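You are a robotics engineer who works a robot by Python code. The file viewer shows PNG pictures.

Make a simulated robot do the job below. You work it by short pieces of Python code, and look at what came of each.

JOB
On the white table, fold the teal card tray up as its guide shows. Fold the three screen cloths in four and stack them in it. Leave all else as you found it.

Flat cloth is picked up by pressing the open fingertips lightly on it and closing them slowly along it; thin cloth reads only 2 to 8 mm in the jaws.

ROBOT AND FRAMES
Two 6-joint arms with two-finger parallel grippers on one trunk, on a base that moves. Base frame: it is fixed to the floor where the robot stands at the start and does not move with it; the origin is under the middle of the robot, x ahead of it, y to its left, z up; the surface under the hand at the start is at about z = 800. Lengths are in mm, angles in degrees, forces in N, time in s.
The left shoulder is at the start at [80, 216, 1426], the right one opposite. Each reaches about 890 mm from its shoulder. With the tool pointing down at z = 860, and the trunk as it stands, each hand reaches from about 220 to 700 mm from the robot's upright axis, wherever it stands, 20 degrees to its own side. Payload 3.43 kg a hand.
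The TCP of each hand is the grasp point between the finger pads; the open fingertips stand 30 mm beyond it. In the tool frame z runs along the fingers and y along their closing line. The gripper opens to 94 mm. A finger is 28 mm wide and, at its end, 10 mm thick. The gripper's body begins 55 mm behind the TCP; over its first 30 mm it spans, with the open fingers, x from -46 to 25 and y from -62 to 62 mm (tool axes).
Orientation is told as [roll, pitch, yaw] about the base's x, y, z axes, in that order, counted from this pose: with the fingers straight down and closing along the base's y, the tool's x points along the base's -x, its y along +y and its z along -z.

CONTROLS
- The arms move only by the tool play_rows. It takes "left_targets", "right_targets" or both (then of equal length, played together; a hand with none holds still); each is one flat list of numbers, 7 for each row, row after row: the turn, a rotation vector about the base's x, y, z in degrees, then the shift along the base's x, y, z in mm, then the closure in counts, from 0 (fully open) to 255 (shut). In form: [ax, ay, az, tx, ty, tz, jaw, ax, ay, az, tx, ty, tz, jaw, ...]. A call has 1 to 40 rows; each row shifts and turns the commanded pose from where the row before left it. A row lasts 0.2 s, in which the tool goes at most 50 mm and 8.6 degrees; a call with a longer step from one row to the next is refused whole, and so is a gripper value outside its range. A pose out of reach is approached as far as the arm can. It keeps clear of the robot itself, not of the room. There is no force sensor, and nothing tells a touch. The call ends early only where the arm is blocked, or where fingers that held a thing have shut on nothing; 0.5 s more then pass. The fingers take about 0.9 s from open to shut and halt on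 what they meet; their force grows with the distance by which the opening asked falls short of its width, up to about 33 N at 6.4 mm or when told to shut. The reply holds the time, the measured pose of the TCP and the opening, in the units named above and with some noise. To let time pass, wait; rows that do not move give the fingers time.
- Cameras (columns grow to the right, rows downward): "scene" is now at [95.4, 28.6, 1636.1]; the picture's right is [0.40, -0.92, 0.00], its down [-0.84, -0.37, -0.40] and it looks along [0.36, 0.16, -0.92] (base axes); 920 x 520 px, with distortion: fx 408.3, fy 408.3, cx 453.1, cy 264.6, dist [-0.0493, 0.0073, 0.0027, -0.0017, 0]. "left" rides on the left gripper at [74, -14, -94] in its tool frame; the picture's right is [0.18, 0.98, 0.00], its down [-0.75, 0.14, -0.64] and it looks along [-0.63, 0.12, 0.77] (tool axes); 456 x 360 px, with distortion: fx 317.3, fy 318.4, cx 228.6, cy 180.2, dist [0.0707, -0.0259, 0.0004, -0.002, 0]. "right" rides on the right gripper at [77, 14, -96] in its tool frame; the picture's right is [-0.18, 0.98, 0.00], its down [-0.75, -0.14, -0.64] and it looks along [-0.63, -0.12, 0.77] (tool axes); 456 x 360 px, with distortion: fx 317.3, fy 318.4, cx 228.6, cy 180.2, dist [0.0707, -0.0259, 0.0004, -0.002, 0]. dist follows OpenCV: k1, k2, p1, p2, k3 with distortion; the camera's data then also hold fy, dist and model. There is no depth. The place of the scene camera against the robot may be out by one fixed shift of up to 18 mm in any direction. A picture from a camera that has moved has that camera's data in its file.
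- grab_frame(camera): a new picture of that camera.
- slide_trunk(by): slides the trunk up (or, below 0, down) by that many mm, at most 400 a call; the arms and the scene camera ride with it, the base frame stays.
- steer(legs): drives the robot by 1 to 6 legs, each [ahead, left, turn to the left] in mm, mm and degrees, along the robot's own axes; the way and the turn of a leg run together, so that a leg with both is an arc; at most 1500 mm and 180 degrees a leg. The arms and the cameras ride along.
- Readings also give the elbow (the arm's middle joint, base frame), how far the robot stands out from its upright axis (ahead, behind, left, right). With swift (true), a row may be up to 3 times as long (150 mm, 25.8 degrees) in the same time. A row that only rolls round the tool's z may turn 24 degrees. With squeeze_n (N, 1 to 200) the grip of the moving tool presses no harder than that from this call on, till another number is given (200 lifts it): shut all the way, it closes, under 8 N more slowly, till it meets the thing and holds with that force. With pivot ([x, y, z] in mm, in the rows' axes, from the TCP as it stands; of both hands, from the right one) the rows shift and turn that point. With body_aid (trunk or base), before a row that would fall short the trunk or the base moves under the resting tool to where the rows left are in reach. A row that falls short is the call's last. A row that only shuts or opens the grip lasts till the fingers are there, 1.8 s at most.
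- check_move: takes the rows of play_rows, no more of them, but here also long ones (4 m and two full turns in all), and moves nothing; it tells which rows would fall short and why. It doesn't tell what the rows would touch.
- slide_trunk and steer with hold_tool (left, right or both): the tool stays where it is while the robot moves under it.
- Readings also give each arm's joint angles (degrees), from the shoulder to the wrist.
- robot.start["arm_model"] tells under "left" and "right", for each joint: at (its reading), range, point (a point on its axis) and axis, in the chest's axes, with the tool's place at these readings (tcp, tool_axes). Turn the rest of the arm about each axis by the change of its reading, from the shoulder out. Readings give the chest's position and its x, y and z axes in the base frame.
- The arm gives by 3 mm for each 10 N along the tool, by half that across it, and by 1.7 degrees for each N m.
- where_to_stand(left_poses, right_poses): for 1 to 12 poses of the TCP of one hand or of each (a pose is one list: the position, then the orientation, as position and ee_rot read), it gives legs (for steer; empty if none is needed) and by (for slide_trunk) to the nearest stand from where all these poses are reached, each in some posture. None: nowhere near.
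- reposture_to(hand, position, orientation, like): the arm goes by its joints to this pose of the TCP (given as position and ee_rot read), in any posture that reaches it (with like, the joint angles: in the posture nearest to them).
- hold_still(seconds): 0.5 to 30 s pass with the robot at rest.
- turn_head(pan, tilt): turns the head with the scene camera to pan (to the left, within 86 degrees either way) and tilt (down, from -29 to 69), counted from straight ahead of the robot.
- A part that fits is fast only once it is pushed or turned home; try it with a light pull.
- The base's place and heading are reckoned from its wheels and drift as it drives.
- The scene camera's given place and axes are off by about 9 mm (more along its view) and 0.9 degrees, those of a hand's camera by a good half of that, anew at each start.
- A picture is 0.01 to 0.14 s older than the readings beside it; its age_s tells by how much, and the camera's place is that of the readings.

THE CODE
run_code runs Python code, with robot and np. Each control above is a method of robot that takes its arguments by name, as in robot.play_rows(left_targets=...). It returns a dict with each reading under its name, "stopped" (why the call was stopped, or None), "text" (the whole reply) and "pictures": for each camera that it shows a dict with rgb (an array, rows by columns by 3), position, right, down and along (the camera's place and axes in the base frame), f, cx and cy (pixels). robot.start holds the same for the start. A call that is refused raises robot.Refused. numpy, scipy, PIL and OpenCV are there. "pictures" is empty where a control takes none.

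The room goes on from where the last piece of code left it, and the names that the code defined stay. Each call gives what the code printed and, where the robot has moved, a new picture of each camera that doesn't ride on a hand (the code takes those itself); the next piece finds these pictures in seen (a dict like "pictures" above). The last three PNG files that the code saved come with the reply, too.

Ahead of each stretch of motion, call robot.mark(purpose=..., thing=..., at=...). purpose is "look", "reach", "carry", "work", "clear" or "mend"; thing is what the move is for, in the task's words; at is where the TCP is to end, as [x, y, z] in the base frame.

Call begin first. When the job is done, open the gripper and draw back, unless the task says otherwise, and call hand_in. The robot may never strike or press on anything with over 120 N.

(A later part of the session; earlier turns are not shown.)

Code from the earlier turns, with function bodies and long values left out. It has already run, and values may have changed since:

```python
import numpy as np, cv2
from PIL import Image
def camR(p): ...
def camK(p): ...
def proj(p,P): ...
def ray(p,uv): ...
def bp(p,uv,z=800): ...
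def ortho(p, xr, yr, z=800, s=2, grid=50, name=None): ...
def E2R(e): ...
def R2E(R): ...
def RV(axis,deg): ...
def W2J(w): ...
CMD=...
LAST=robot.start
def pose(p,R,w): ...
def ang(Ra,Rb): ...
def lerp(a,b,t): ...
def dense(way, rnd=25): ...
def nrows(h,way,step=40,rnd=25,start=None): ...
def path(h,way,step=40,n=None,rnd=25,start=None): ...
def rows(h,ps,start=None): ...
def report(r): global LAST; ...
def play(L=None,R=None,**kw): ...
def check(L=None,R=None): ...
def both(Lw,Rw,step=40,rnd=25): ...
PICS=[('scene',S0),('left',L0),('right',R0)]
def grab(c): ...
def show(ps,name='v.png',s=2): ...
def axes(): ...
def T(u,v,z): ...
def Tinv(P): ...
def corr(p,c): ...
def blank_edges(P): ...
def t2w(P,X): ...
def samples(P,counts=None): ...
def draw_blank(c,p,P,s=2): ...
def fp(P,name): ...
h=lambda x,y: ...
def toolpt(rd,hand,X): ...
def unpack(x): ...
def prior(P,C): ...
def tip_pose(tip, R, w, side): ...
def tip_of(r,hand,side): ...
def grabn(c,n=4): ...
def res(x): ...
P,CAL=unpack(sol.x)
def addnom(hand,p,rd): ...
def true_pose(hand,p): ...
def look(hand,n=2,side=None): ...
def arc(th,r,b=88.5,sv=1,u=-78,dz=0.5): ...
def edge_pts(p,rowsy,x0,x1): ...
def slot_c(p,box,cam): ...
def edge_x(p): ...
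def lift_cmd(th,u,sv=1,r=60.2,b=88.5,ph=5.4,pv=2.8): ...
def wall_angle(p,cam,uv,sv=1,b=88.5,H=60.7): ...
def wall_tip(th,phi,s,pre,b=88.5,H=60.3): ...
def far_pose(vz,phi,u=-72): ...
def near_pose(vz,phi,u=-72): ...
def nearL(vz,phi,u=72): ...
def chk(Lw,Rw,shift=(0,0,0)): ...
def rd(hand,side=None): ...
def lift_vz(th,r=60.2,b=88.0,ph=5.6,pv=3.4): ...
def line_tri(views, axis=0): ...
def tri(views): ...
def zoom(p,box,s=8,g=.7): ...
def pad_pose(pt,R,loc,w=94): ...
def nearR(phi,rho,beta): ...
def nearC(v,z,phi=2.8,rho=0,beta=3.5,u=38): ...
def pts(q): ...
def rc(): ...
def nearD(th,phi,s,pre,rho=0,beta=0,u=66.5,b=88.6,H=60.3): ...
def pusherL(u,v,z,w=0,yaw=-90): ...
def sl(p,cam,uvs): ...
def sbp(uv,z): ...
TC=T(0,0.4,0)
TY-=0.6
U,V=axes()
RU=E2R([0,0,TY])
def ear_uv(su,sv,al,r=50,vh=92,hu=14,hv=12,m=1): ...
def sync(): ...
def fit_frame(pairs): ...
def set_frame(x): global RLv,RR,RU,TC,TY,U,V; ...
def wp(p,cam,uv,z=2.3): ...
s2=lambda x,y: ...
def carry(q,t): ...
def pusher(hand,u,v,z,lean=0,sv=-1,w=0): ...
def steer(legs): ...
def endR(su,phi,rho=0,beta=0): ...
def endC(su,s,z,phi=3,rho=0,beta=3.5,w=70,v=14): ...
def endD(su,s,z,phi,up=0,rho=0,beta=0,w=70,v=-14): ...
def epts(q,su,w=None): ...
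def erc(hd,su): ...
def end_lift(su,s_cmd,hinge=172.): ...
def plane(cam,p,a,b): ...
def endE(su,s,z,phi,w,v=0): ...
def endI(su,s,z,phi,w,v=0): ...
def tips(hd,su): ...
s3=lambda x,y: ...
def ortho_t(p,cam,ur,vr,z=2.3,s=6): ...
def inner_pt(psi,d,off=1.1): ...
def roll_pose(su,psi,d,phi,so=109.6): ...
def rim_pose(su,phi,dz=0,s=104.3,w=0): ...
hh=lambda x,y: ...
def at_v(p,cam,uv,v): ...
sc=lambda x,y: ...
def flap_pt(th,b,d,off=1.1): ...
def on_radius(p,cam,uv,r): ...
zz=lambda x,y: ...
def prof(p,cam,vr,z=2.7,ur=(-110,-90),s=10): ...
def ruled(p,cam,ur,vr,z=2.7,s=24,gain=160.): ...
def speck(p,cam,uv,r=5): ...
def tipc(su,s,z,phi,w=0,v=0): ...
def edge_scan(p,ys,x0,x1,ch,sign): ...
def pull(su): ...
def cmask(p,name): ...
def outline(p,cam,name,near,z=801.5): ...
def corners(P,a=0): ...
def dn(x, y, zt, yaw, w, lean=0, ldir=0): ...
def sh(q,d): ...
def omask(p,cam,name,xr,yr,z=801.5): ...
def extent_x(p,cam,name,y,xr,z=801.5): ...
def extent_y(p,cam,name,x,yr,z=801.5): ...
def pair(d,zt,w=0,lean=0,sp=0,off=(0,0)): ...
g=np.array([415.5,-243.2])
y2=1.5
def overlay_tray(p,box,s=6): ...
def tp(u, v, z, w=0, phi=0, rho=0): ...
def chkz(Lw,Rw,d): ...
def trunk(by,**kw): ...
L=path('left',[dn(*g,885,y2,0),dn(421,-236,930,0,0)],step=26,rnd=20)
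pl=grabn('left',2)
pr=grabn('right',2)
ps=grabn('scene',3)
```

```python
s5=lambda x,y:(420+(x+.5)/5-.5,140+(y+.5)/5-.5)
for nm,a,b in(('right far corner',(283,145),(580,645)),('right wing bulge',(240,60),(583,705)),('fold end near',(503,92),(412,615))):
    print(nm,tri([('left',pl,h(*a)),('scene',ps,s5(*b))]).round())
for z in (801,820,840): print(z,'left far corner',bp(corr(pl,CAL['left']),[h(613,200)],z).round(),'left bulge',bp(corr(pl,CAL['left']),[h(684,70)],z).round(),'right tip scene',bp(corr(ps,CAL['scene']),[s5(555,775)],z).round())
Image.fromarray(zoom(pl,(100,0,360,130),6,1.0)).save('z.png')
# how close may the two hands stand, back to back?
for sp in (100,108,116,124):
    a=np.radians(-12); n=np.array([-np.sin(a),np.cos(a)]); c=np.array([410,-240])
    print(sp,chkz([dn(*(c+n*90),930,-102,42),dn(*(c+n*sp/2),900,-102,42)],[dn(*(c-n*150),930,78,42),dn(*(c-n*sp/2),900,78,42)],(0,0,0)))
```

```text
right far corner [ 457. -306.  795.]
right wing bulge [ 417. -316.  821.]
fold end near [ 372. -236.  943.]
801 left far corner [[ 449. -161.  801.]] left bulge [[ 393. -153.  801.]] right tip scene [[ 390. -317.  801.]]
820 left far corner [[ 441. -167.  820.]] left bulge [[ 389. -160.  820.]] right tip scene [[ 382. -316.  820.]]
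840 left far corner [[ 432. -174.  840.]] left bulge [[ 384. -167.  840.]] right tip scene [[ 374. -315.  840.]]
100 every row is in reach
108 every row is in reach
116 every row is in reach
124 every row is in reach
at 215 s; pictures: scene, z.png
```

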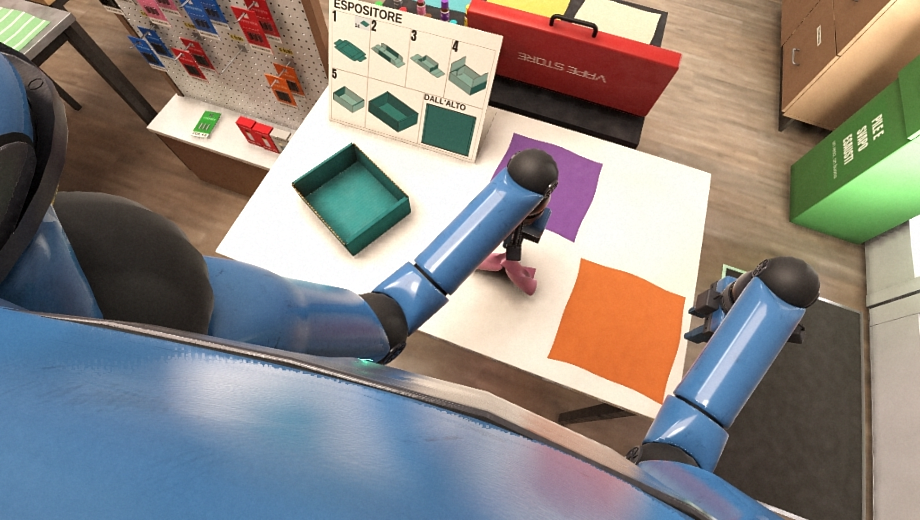

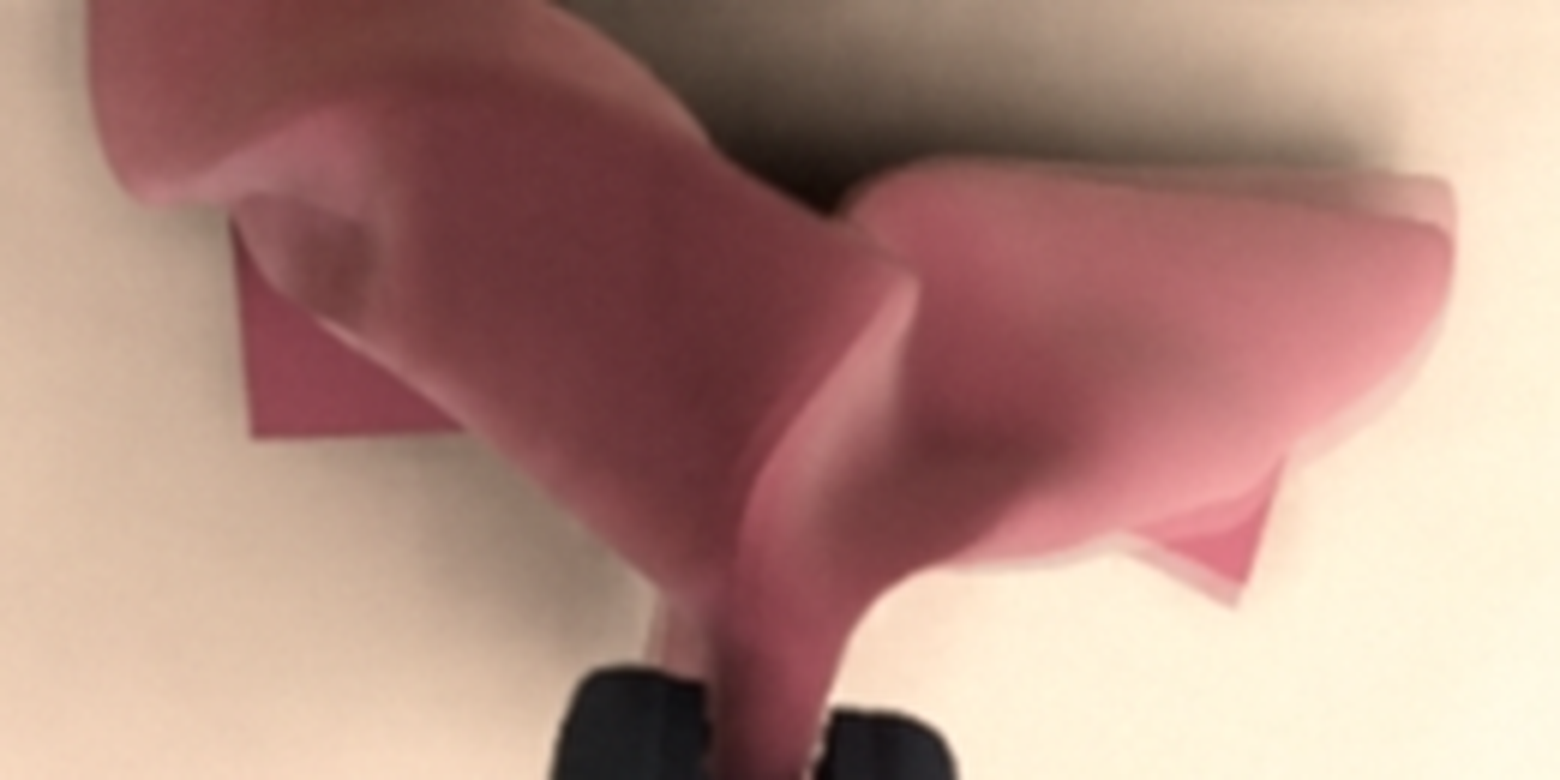

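```python
for sp in (40,60,80,90):
    a=np.radians(-12); n=np.array([-np.sin(a),np.cos(a)]); c=np.array([410,-240])
    print(sp,chkz([dn(*(c+n*90),930,-102,42),dn(*(c+n*sp/2),900,-102,42)],[dn(*(c-n*150),930,78,42),dn(*(c-n*sp/2),900,78,42)],(0,0,0)))
pl=grabn('left',2); ps=grabn('scene',2)
Image.fromarray(zoom(pl,(60,0,400,200),5,1.0)).save('z.png'); Image.fromarray(zoom(ps,(450,200,570,320),8,1)).save('z2.png')
for c,p in PICS:
    pass
SP=[p for c,p in PICS if c=='scene']
print([ (i,np.round(p['position']).tolist()) for i,p in enumerate(SP[-8:])])
```

```text
40 left hand would fall short: row 2 (row 2: the arm would meet the other arm; short by 10.0 mm and 0.0 degrees; another posture of the arm reaches the last pose; with body_aid the robot looks for a plac
60 right hand would fall short: row 2 (row 2: the arm would meet the other arm; short by 21.0 mm and 0.0 degrees; no clear posture reaches the last pose from here; it does with the base 71.0 mm ahead and
80 every row is in reach
90 every row is in reach
[(0, [39.0, -265.0, 1636.0]), (1, [38.0, -269.0, 1636.0]), (2, [39.0, -269.0, 1636.0]), (3, [40.0, -269.0, 1636.0]), (4, [39.0, -269.0, 1636.0]), (5, [39.0, -269.0, 1636.0]), (6, [39.0, -269.0, 1681.0]), (7, [39.0, -269.0, 1681.0])]
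at 215 s; pictures: scene, z.png, z2.png
```

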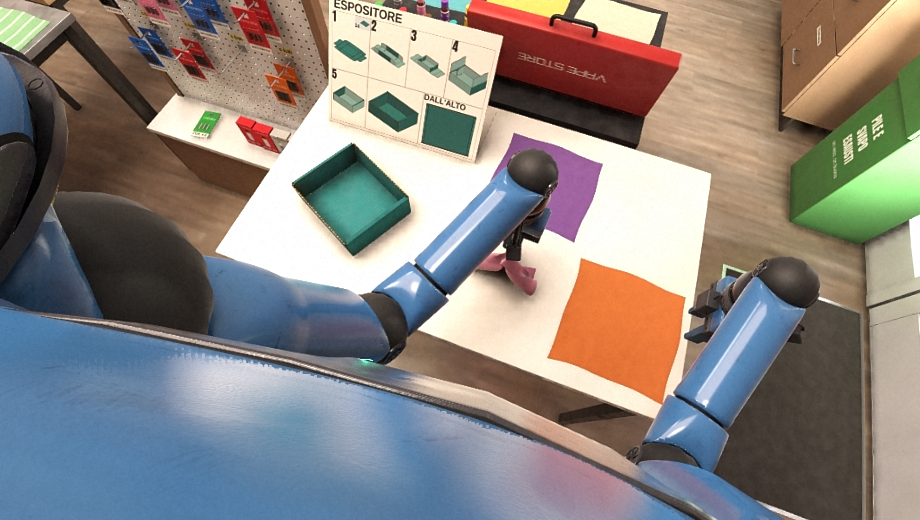

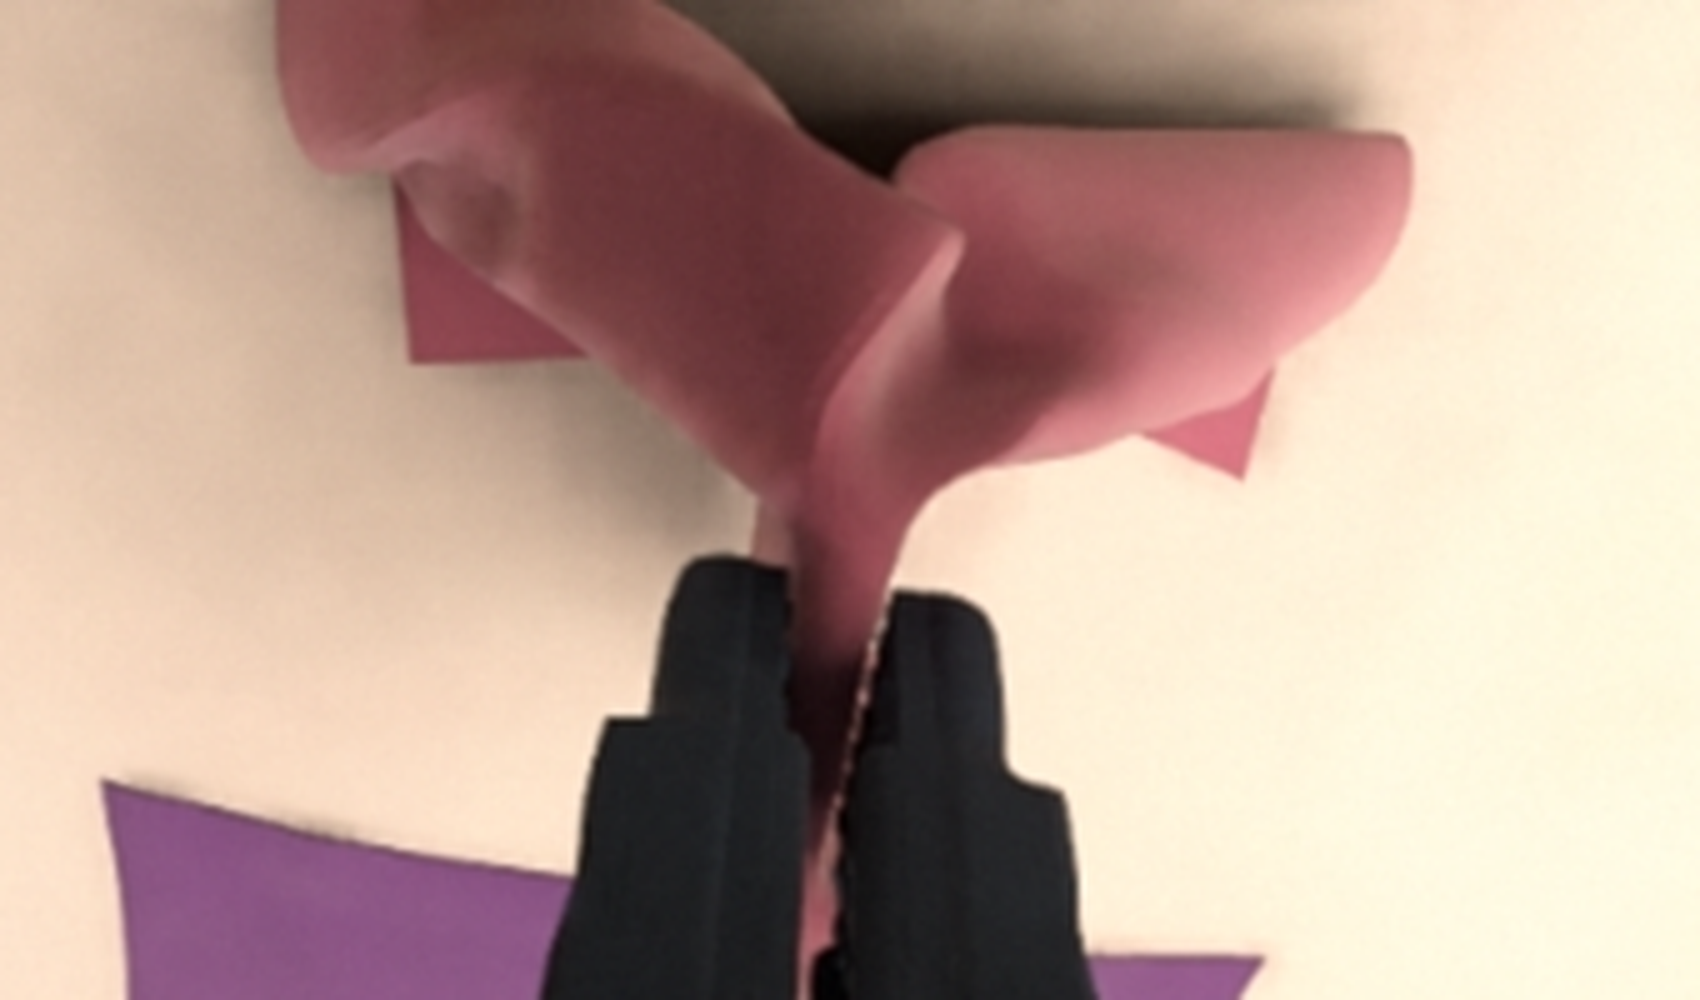

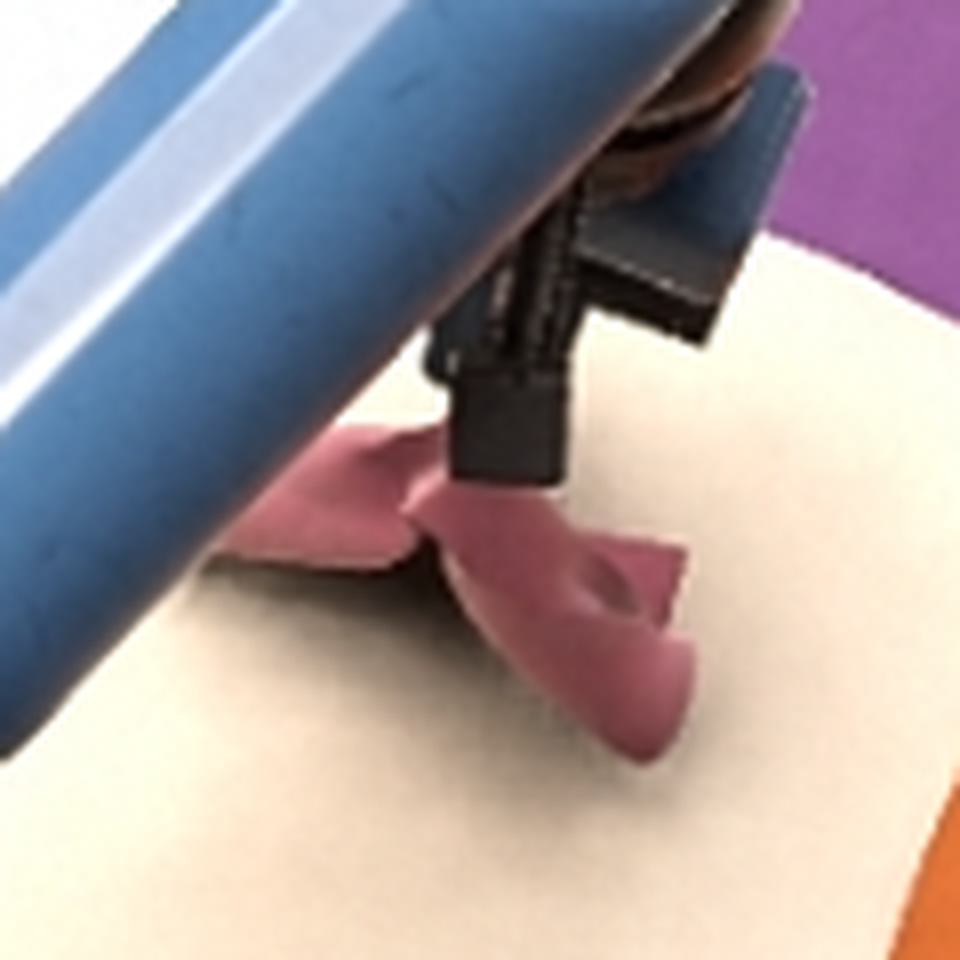

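```python
lz=lambda x,y:(60+(x+.5)/5-.5,(y+.5)/5-.5); s8=lambda x,y:(450+(x+.5)/8-.5,200+(y+.5)/8-.5)
def tri2(a,b):
    P=tri([('left',pl,a),('scene',ps,b)]); return P.round(1),np.round(proj(corr(pl,CAL['left']),P)[0]-a,1),np.round(proj(corr(ps,CAL['scene']),P)[0]-b,1)
for nm,a,b in(('right far corner',(412,361),(686,549)),('near fold end',(962,235),(405,510)),('dimple',(480,210),(605,590)),('wing notch',(335,170),(680,640)),('left wing root',(897,180),(425,535))): print(nm,*tri2(lz(*a),s8(*b)))
print(corr(pl,CAL['left'])['position'],corr(ps,CAL['scene'])['position'])
print(bp(corr(ps,CAL['scene']),[s8(686,549)],801).round(),bp(corr(pl,CAL['left']),[lz(412,361),lz(1243,479)],801).round())
```

```text
right far corner [ 454.8 -304.9  799.2] [-0.2  1. ] [-0.2  0.3]
near fold end [ 379.7 -232.4  918.5] [0.2 0.1] [0. 0.]
dimple [ 410.9 -286.5  848.7] [-0.8  1.1] [-0.3  0.2]
wing notch [ 419.7 -312.   818.2] [-0.2  0.3] [-0.1  0.1]
left wing root [ 377.6 -239.   913.9] [-0.5 -0.2] [-0.1 -0.1]
[ 335.82426266 -249.65418893 1064.9288069 ] [  45.88595597 -270.10555862 1668.39777797]
[[ 455. -305.  801.]] [[ 453. -304.  801.]
 [ 445. -160.  801.]]
at 215 s; pictures: none, as the robot has not moved
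```

```python
robot.mark(purpose='mend',thing='pink screen cloth',at=[415,-243,890])
play(path('left',[dn(*g,890,y2,0),dn(*g,860,y2,0)],step=14,rnd=20),None)
pl=grabn('left',1); ps=grabn('scene',2); pl=grabn('left',2)
Image.fromarray(zoom(pl,(0,0,456,260),4,1.0)).save('z.png'); Image.fromarray(zoom(ps,(440,200,580,320),8,1)).save('z2.png')
```

```text
t 217.3 stopped: None
  left [ 416.3 -244.3  889.8] [-0.2, 0.1, 1.7] w 8.3 err [ 0.8 -1.1 -0.2] aerr 0.3
  right [ 408.8 -613.8  955.1] [-0.4, -0.1, 91.9] w 41.0 err [ 1.8 -1.8  0.1] aerr 0.6
at 217 s; pictures: scene, z.png, z2.png
```

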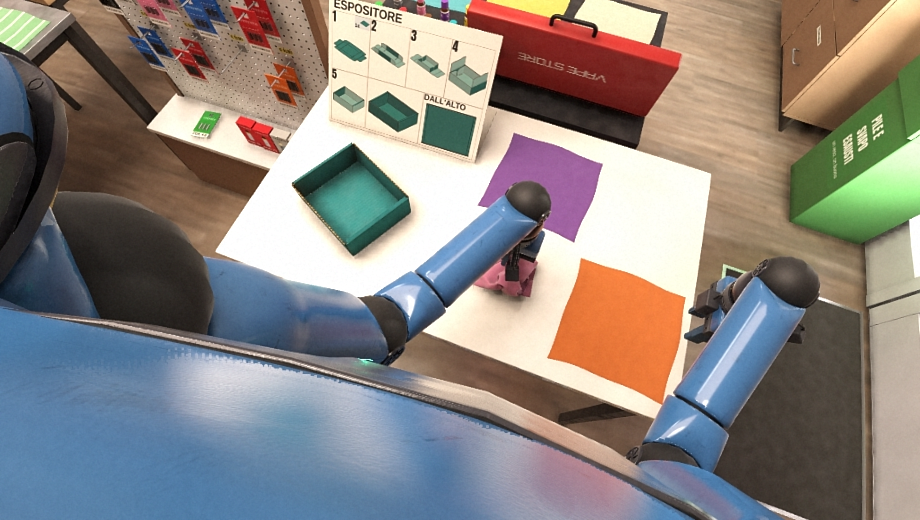

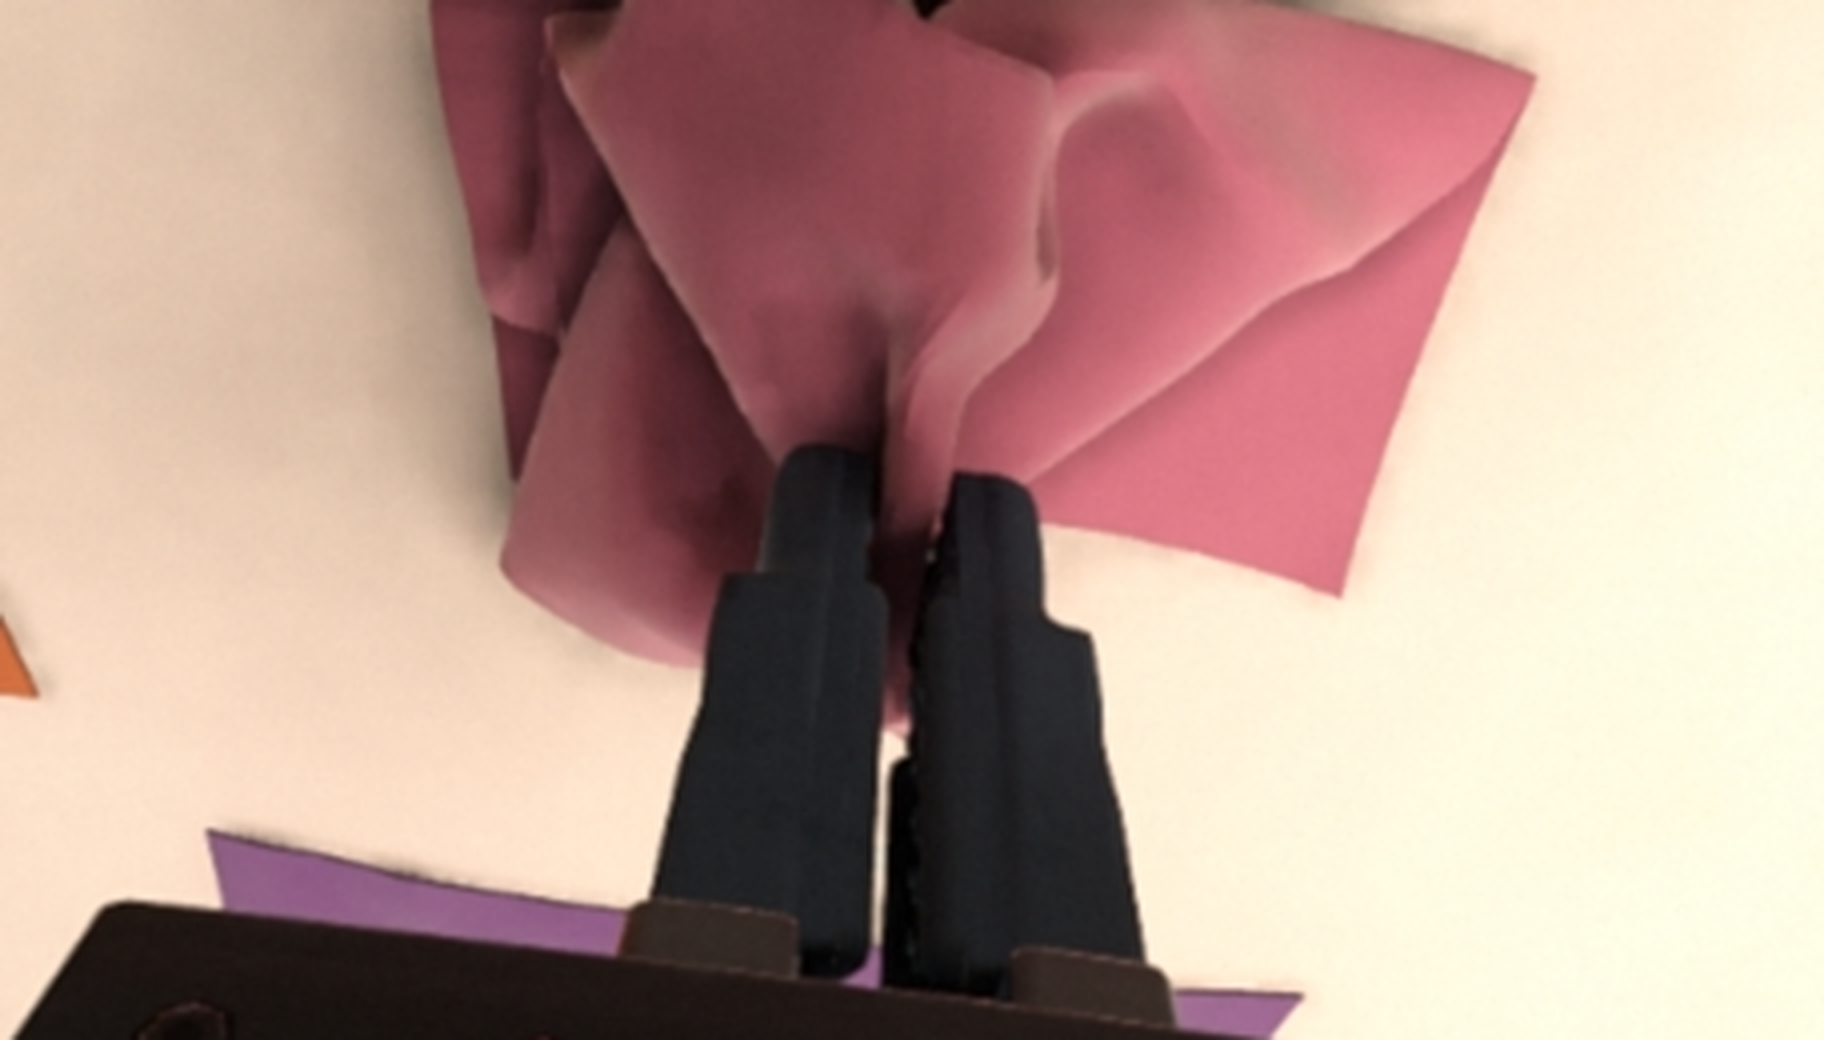

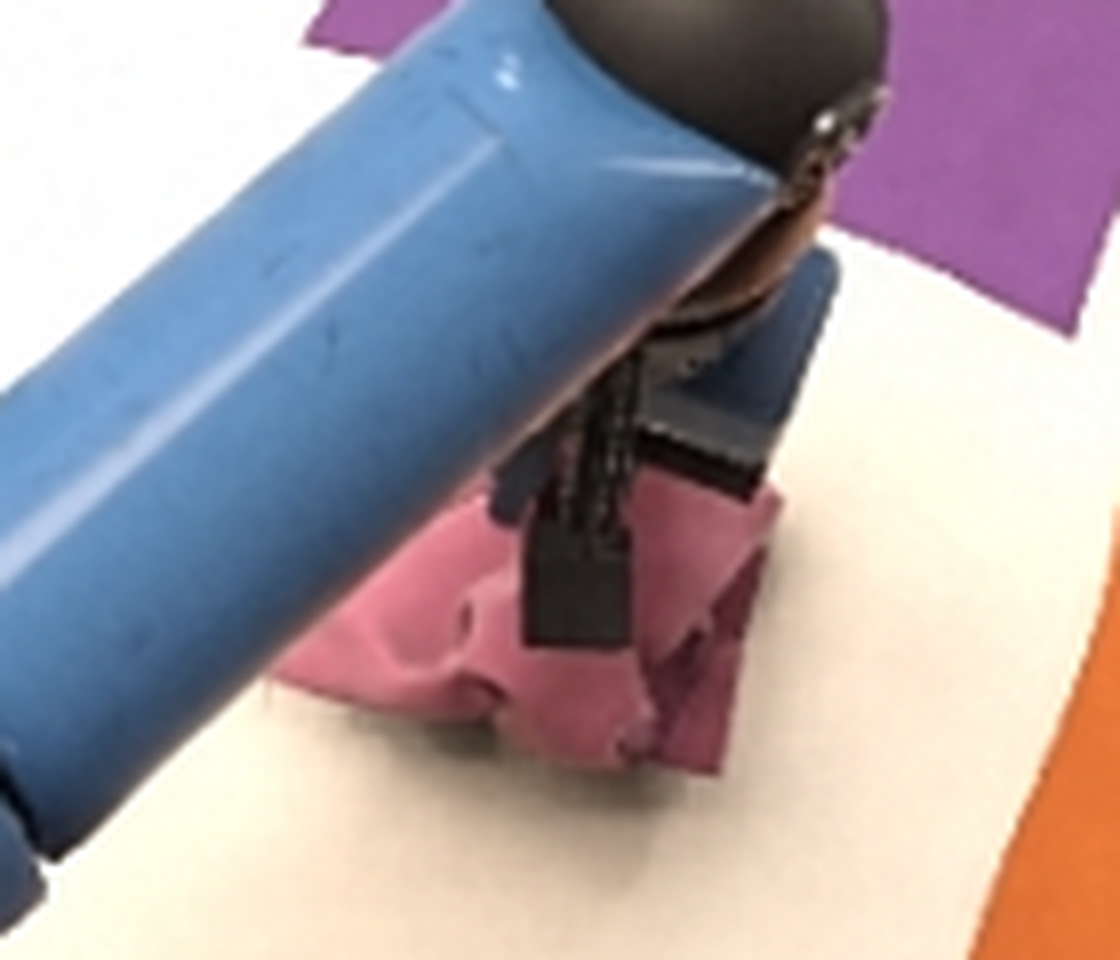

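```python
L=path('left',[dn(405,-242,895,y2,0),dn(365,-238,885,y2,0),dn(335,-236,845,y2,0,0),dn(328,-236,828,y2,0)],step=20,rnd=20)
L+=[dn(328,-236,828,y2,36),dn(328,-236,829,y2,36)]
L2=path('left',[dn(332,-232,875,y2-8,36),dn(400,-165,885,-80,36)],step=30,rnd=25,start=L[-1])
R2=path('right',[dn(420,-420,905,91,36),dn(425,-335,885,90,36)],n=len(L2),rnd=30)
check(L+L2,[CMD['right']]*len(L)+R2)
robot.mark(purpose='mend',thing='pink screen cloth',at=L2[-1]['p'].round().tolist())
play(L+L2,[CMD['right']]*len(L)+R2)
pl=grabn('left',2); pr=grabn('right',2); ps=grabn('scene',2); show([pl,pr],'h.png',2)
Image.fromarray(np.hstack([ortho(corr(p,CAL[c]),(260,520),(-360,-110),802,2.5,50) for p,c in((pl,'left'),(ps,'scene'),(pr,'right'))])).save('o.png')
```

```text
every row is in reach
t 223.6 stopped: None
  left [ 400.2 -165.3  914.7] [-0.1, 0.1, -79.7] w 36.4 err [ 0.2 -0.3 -0.3] aerr 0.3
  right [ 427.  -335.6  915. ] [-0.2, 0.0, 90.5] w 38.2 err [ 2.  -0.6  0. ] aerr 0.5
at 224 s; pictures: scene, h.png, o.png
```

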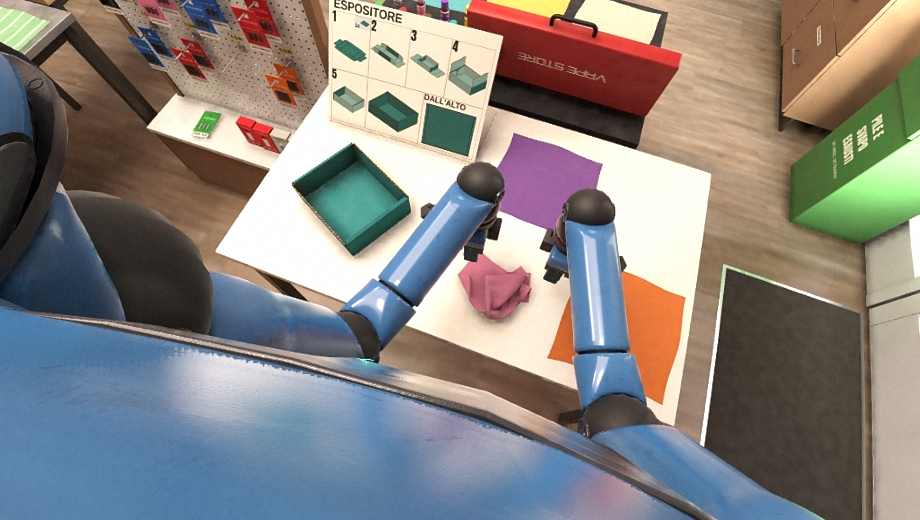

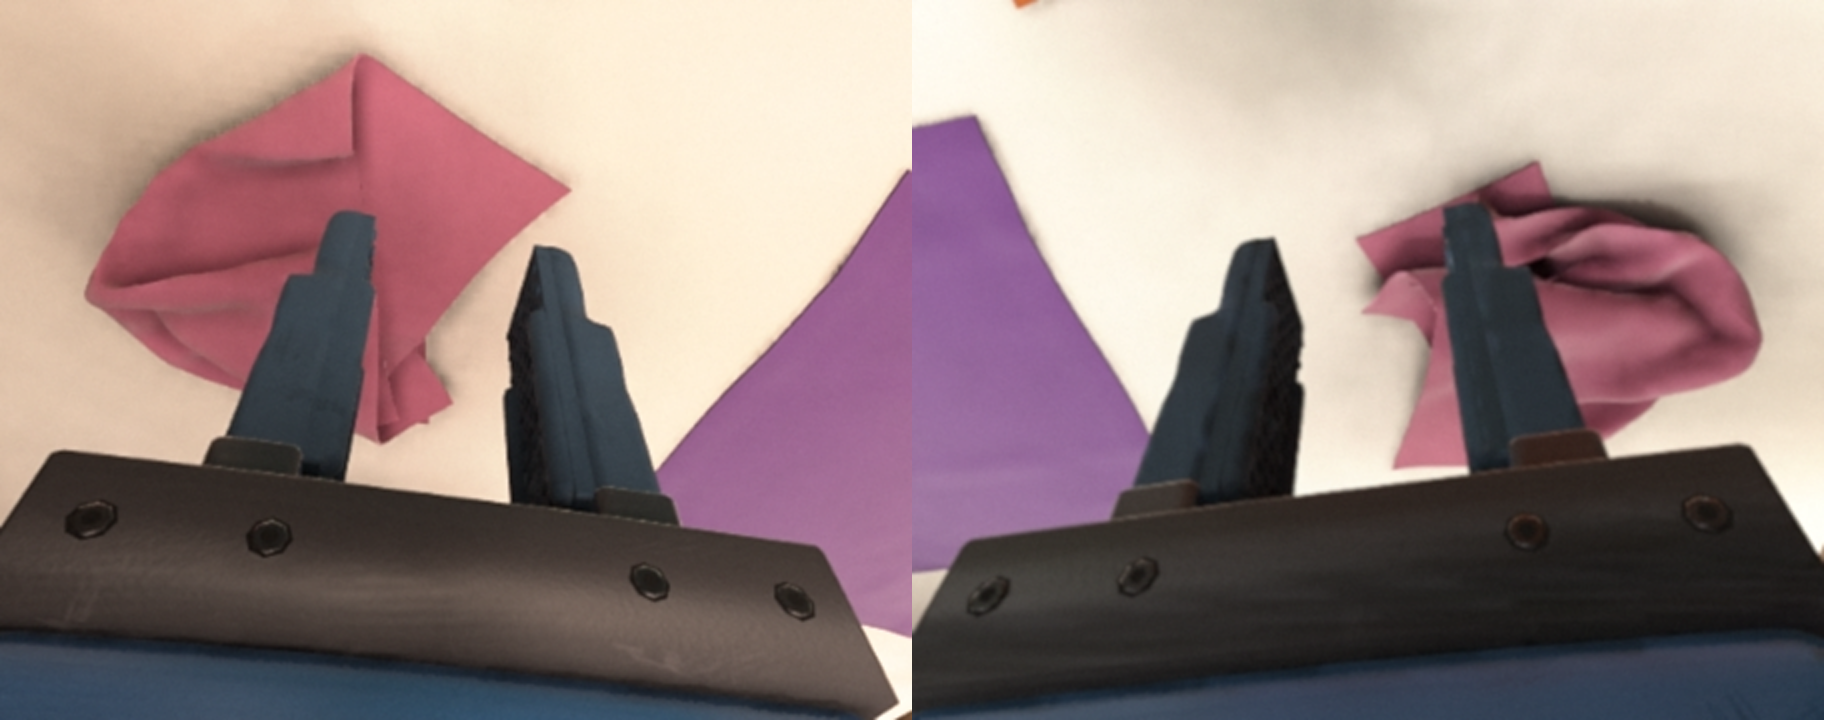

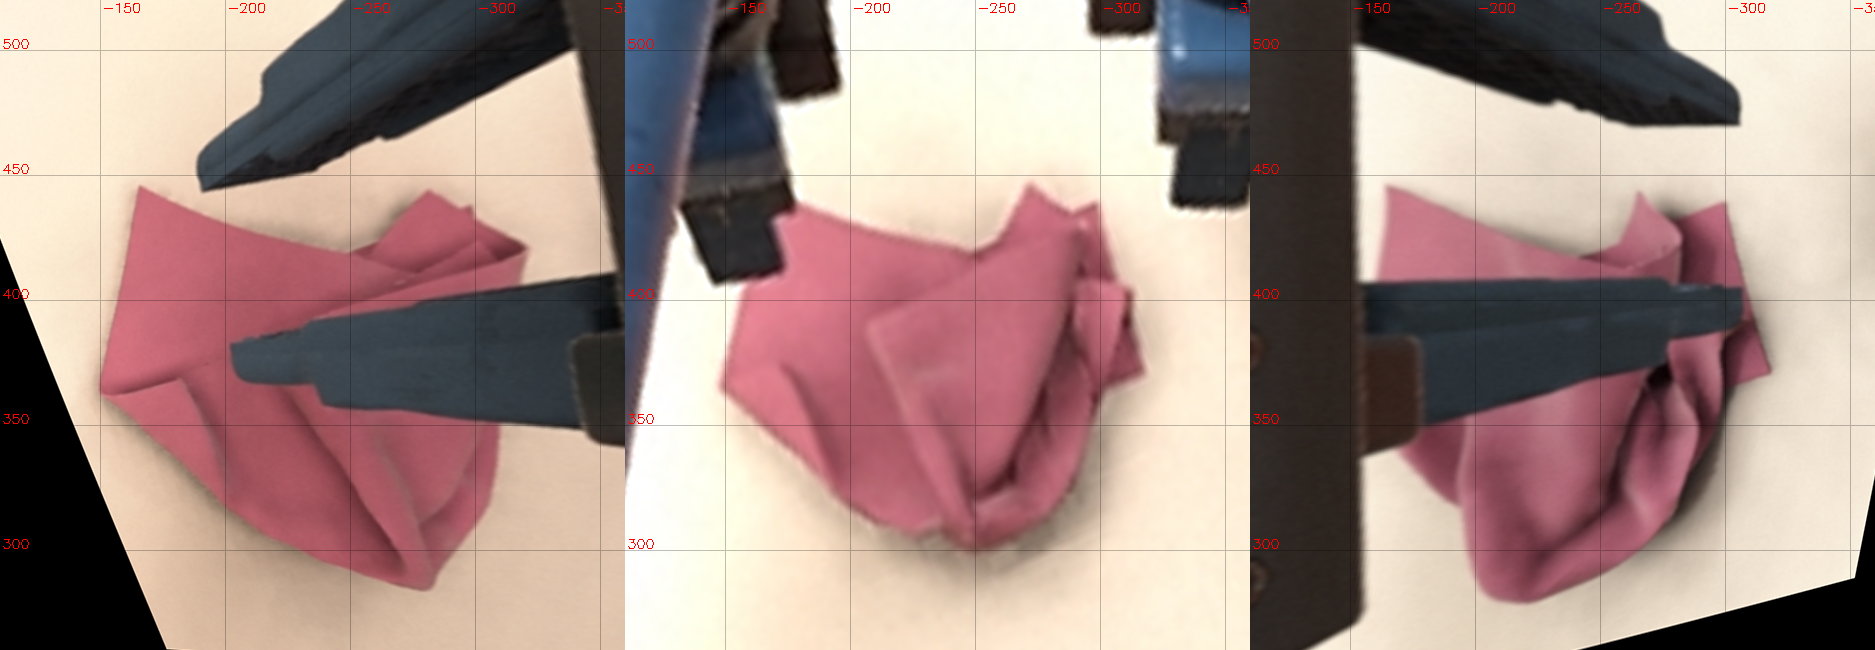

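```python
pr=grabn('right',6); pl=grabn('left',6); ps=grabn('scene',8)
Image.fromarray(zoom(pr,(205,65,440,245),7,.8)).save('z.png'); Image.fromarray(np.hstack([zoom(pl,(150,130,250,230),9,.9),zoom(ps,(450,245,540,335),10,.9)])).save('z2.png')
print('C',tri([('left',pl,h(452,404)),('right',pr,hh(1362,314))]).round(1),'B',tri([('left',pl,h(429,423)),('right',pr,hh(1356,238))]).round(1),'A',tri([('left',pl,h(571,190)),('right',pr,hh(1394,467))]).round(1))
```

```text
C [ 441.3 -272.2  812.7] B [ 439.1 -299.2  800.7] A [ 445.5 -165.6  802.1]
at 224 s; pictures: z.png, z2.png
```

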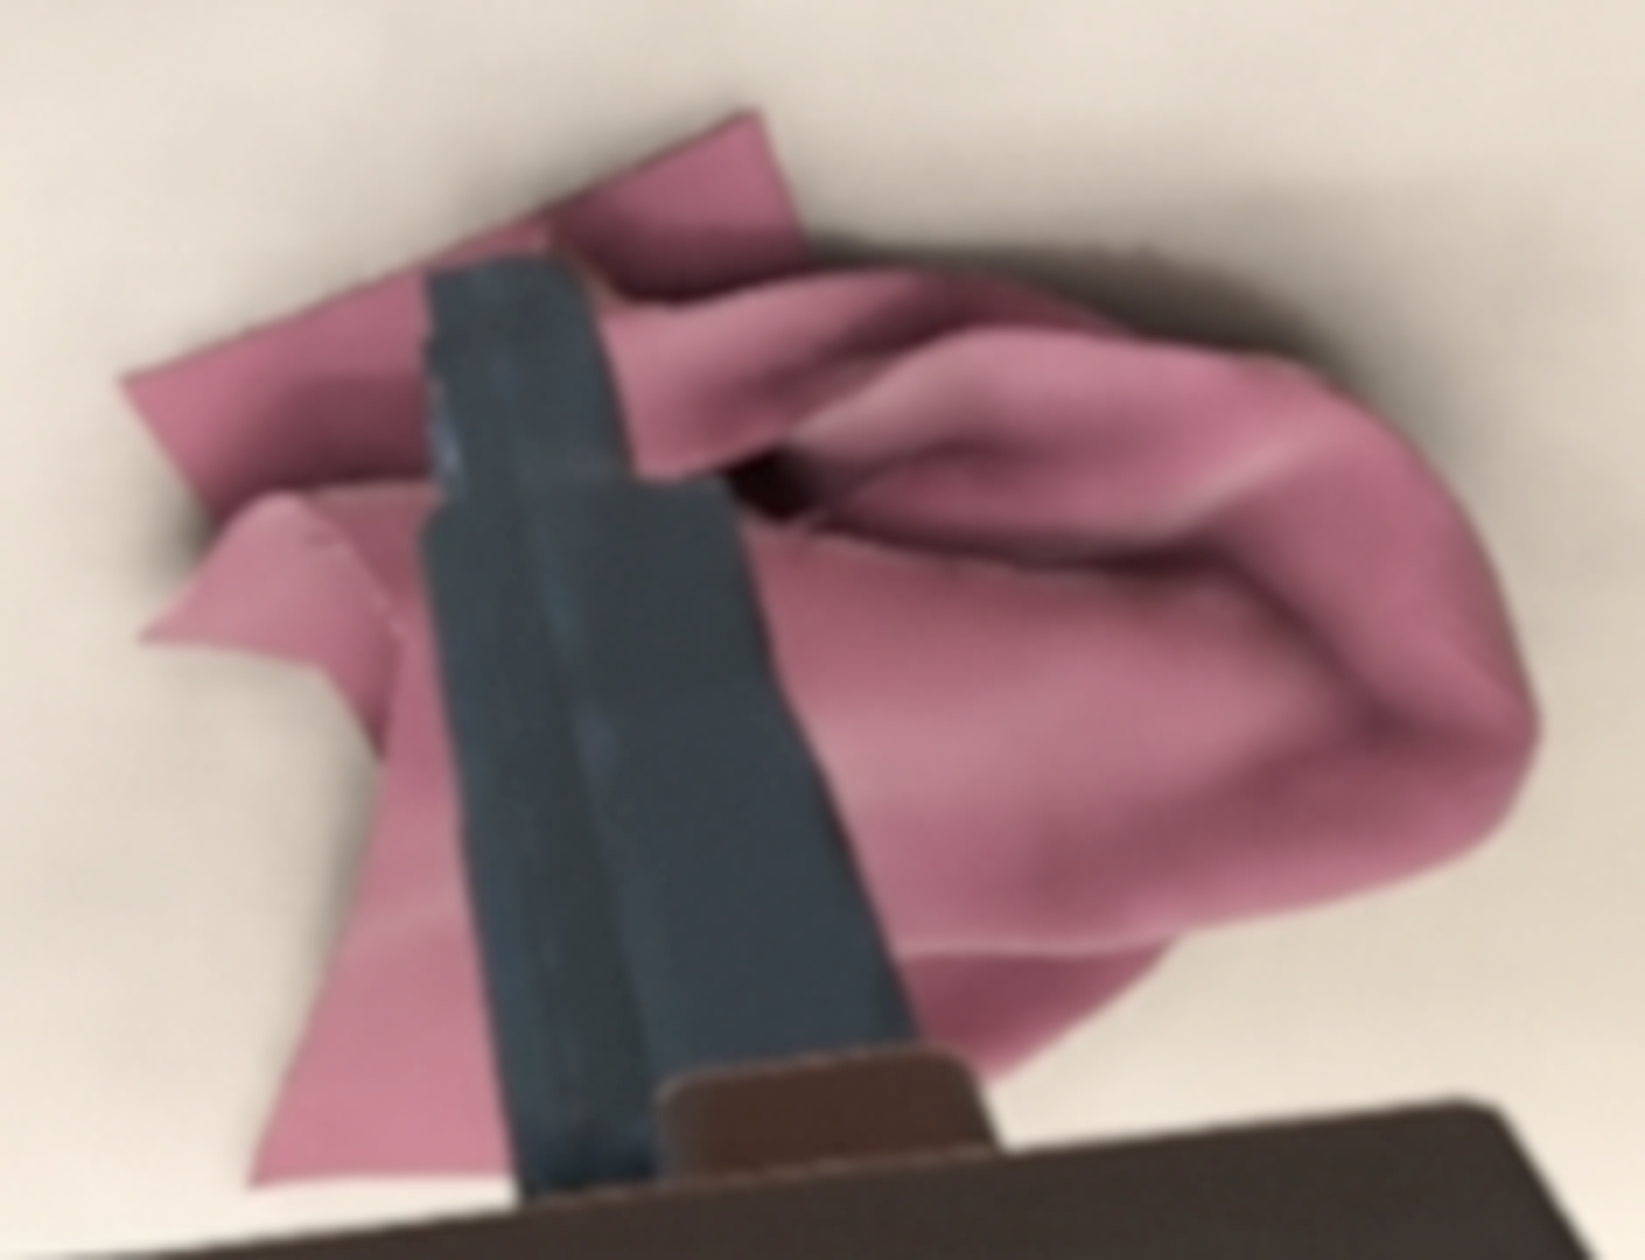

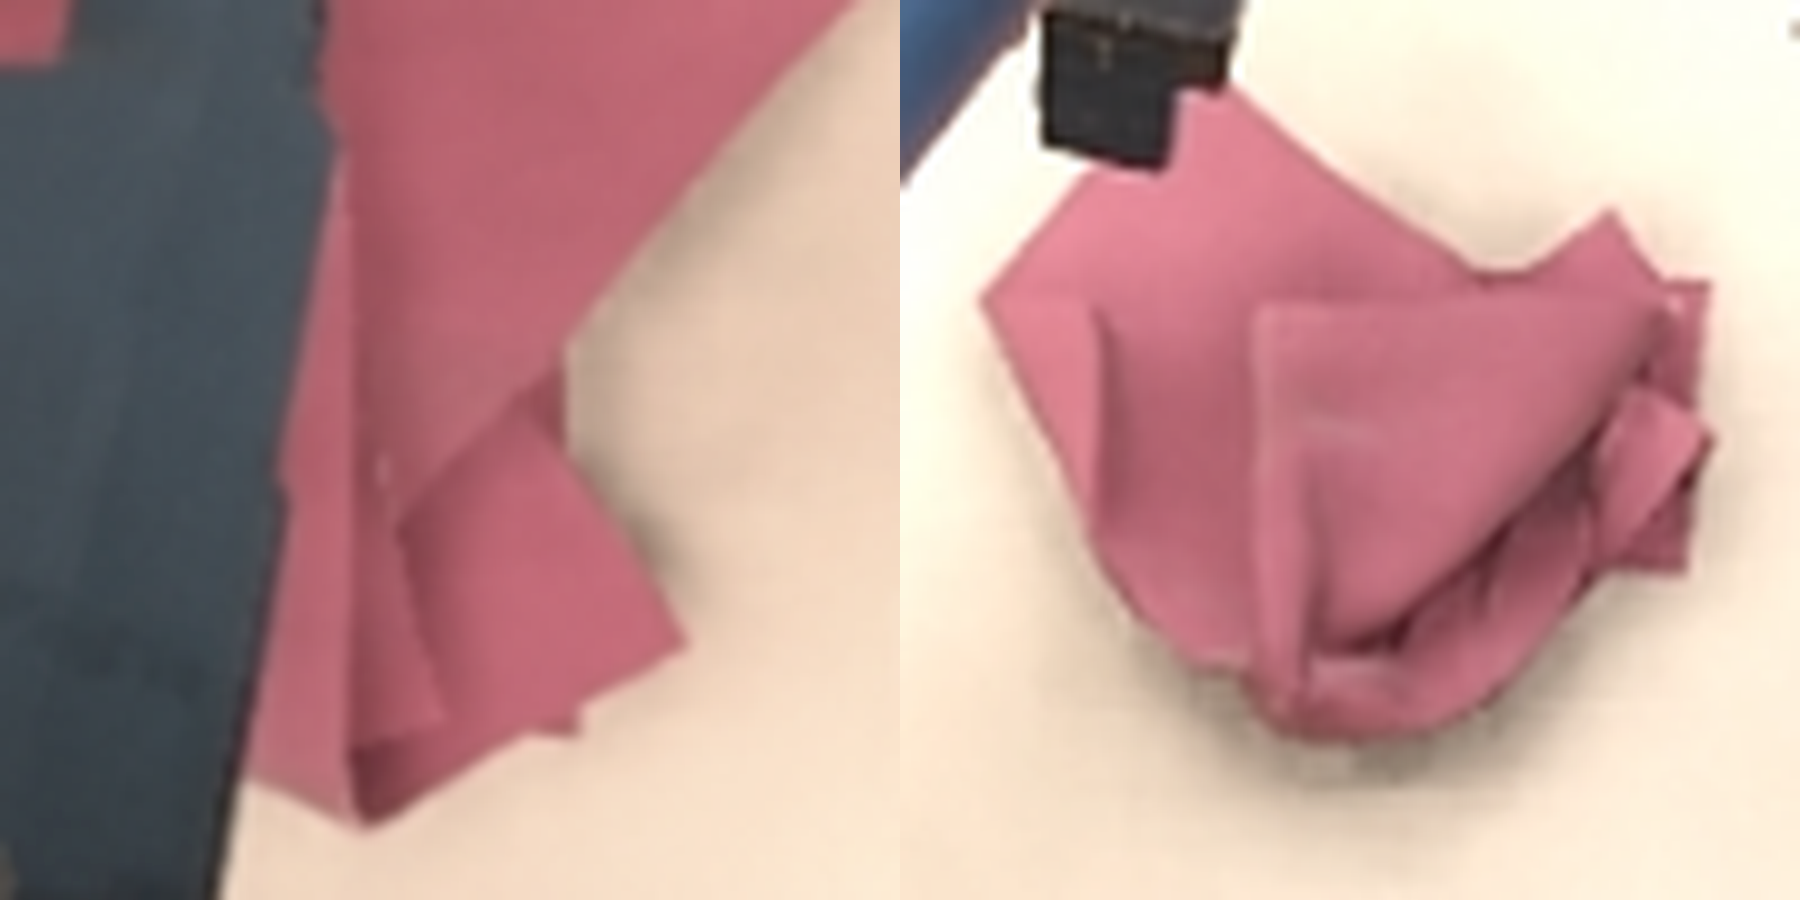

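```python
print('fold tip',tri([('right',pr,(205+545/7,65+235/7)),('scene',ps,(450+815/10,245+44.0))]).round())
aL,aR=-14,15.6
eA=np.array([np.cos(np.radians(aL)),np.sin(np.radians(aL))]); eB=np.array([np.cos(np.radians(aR)),np.sin(np.radians(aR))])
cL=np.array([445.5,-165.6])-20*eA+14*np.array([eA[1],-eA[0]])+[-.3,.8]; cR=np.array([439.1,-299.2])-19*eB+2*np.array([-eB[1],eB[0]])+[-1.5,1]
print(cL,cR)
Lw=[dn(*cL,840,-90+aL,30),dn(*cL,808,-90+aL,30)]
Rw=[dn(*(cR+18*eB+[2,-6]),845,90+aR,29),dn(*(cR+17*eB),808,90+aR,29)]
L,R=both(Lw,Rw,step=26)
L+=[dn(*cL,z,-90+aL,30) for z in(806,805,803,799)]; R+=[dn(*(cR+d*eB),z,90+aR,29) for d,z in((10,805.5),(2,804.5),(0,803),(0,799))]
check(L,R)
robot.mark(purpose='mend',thing='pink screen cloth, two corners',at=L[-1]['p'].round().tolist())
play(L,R)
pl=grabn('left',2); pr=grabn('right',2); show([pl,pr],'h.png',2)
```

```text
fold tip [ 395. -315.  818.]
[ 422.40717894 -173.54570226] [ 418.76207159 -301.38315146]
every row is in reach
t 226.1 stopped: None
  left [ 422.8 -174.8  831.4] [-0.2, 0.2, -103.8] w 30.2 err [ 0.4 -1.3  2.4] aerr 0.3
  right [ 420.5 -302.2  832.9] [-0.6, 0.0, 105.9] w 28.1 err [ 1.7 -0.8  3.9] aerr 0.7
at 226 s; pictures: scene, h.png
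```

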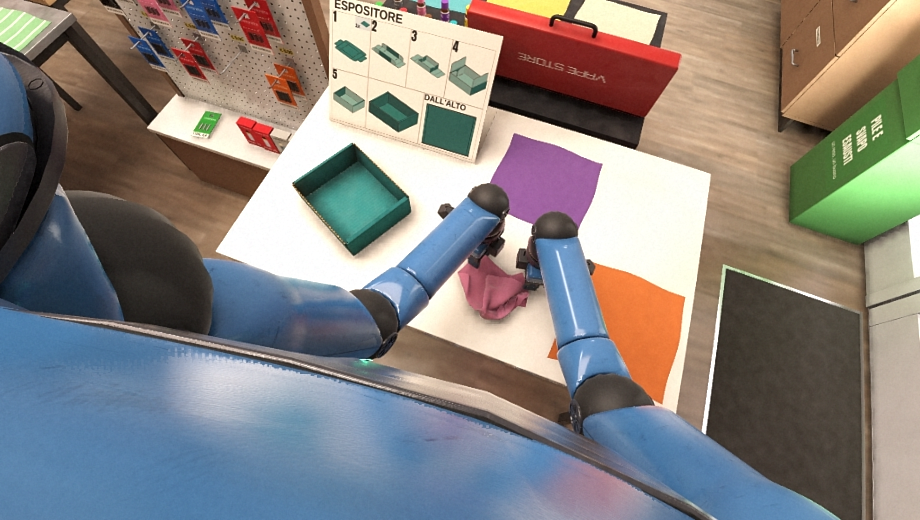

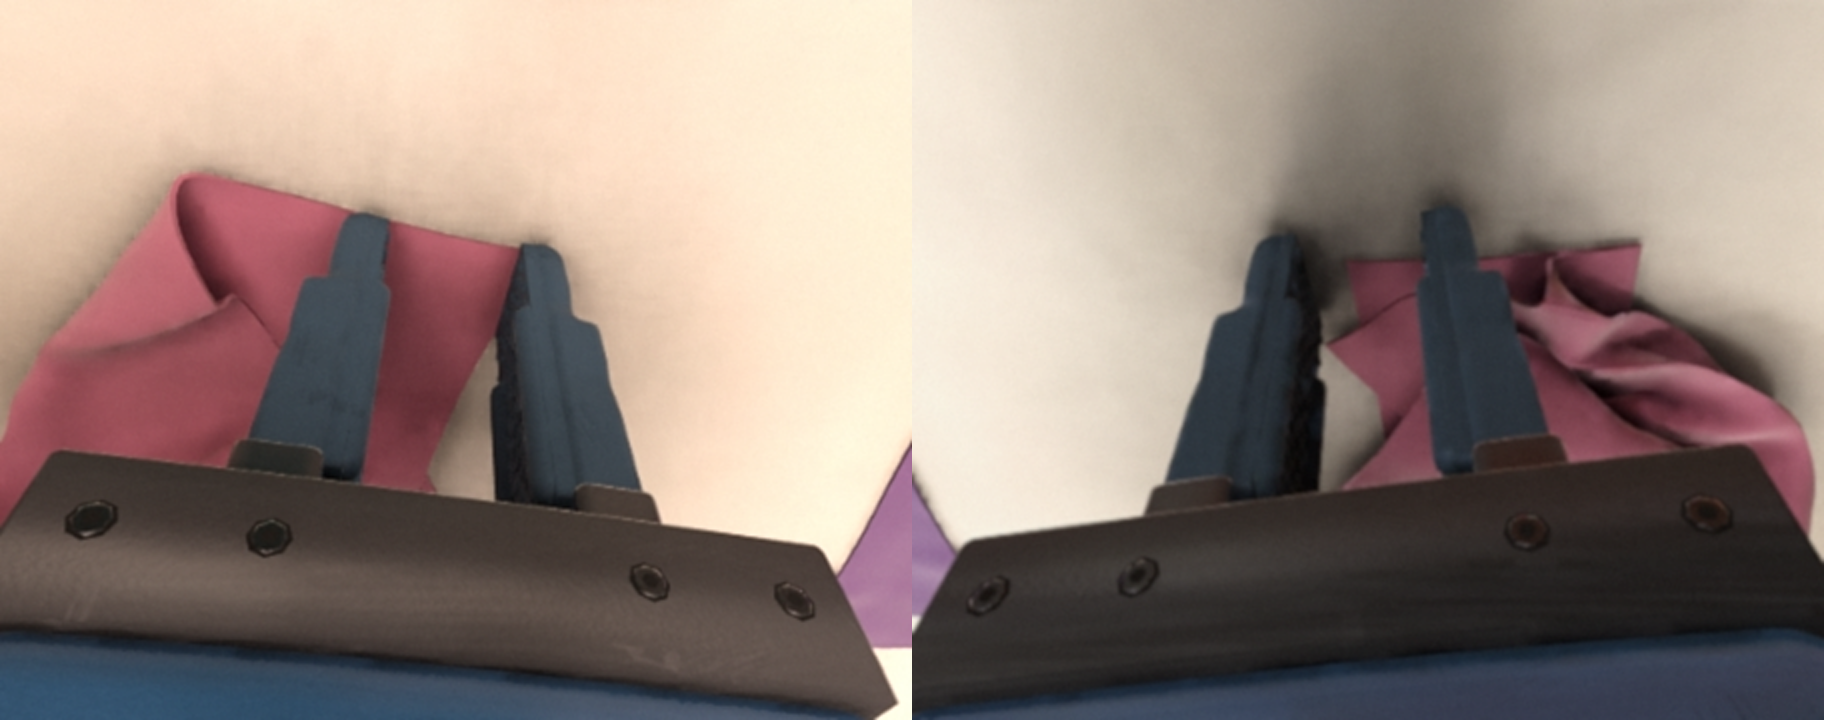

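```python
pr=grabn('right',8); ps=grabn('scene',6)
Image.fromarray(zoom(pr,(160,80,400,260),7,.8)).save('z.png'); Image.fromarray(zoom(ps,(450,235,560,335),10,.9)).save('z2.png')
Image.fromarray(ortho(corr(pr,CAL['right']),(340,470),(-340,-230),802,8,10)).save('o.png')
```

```text
at 226 s; pictures: z.png, z2.png, o.png
```

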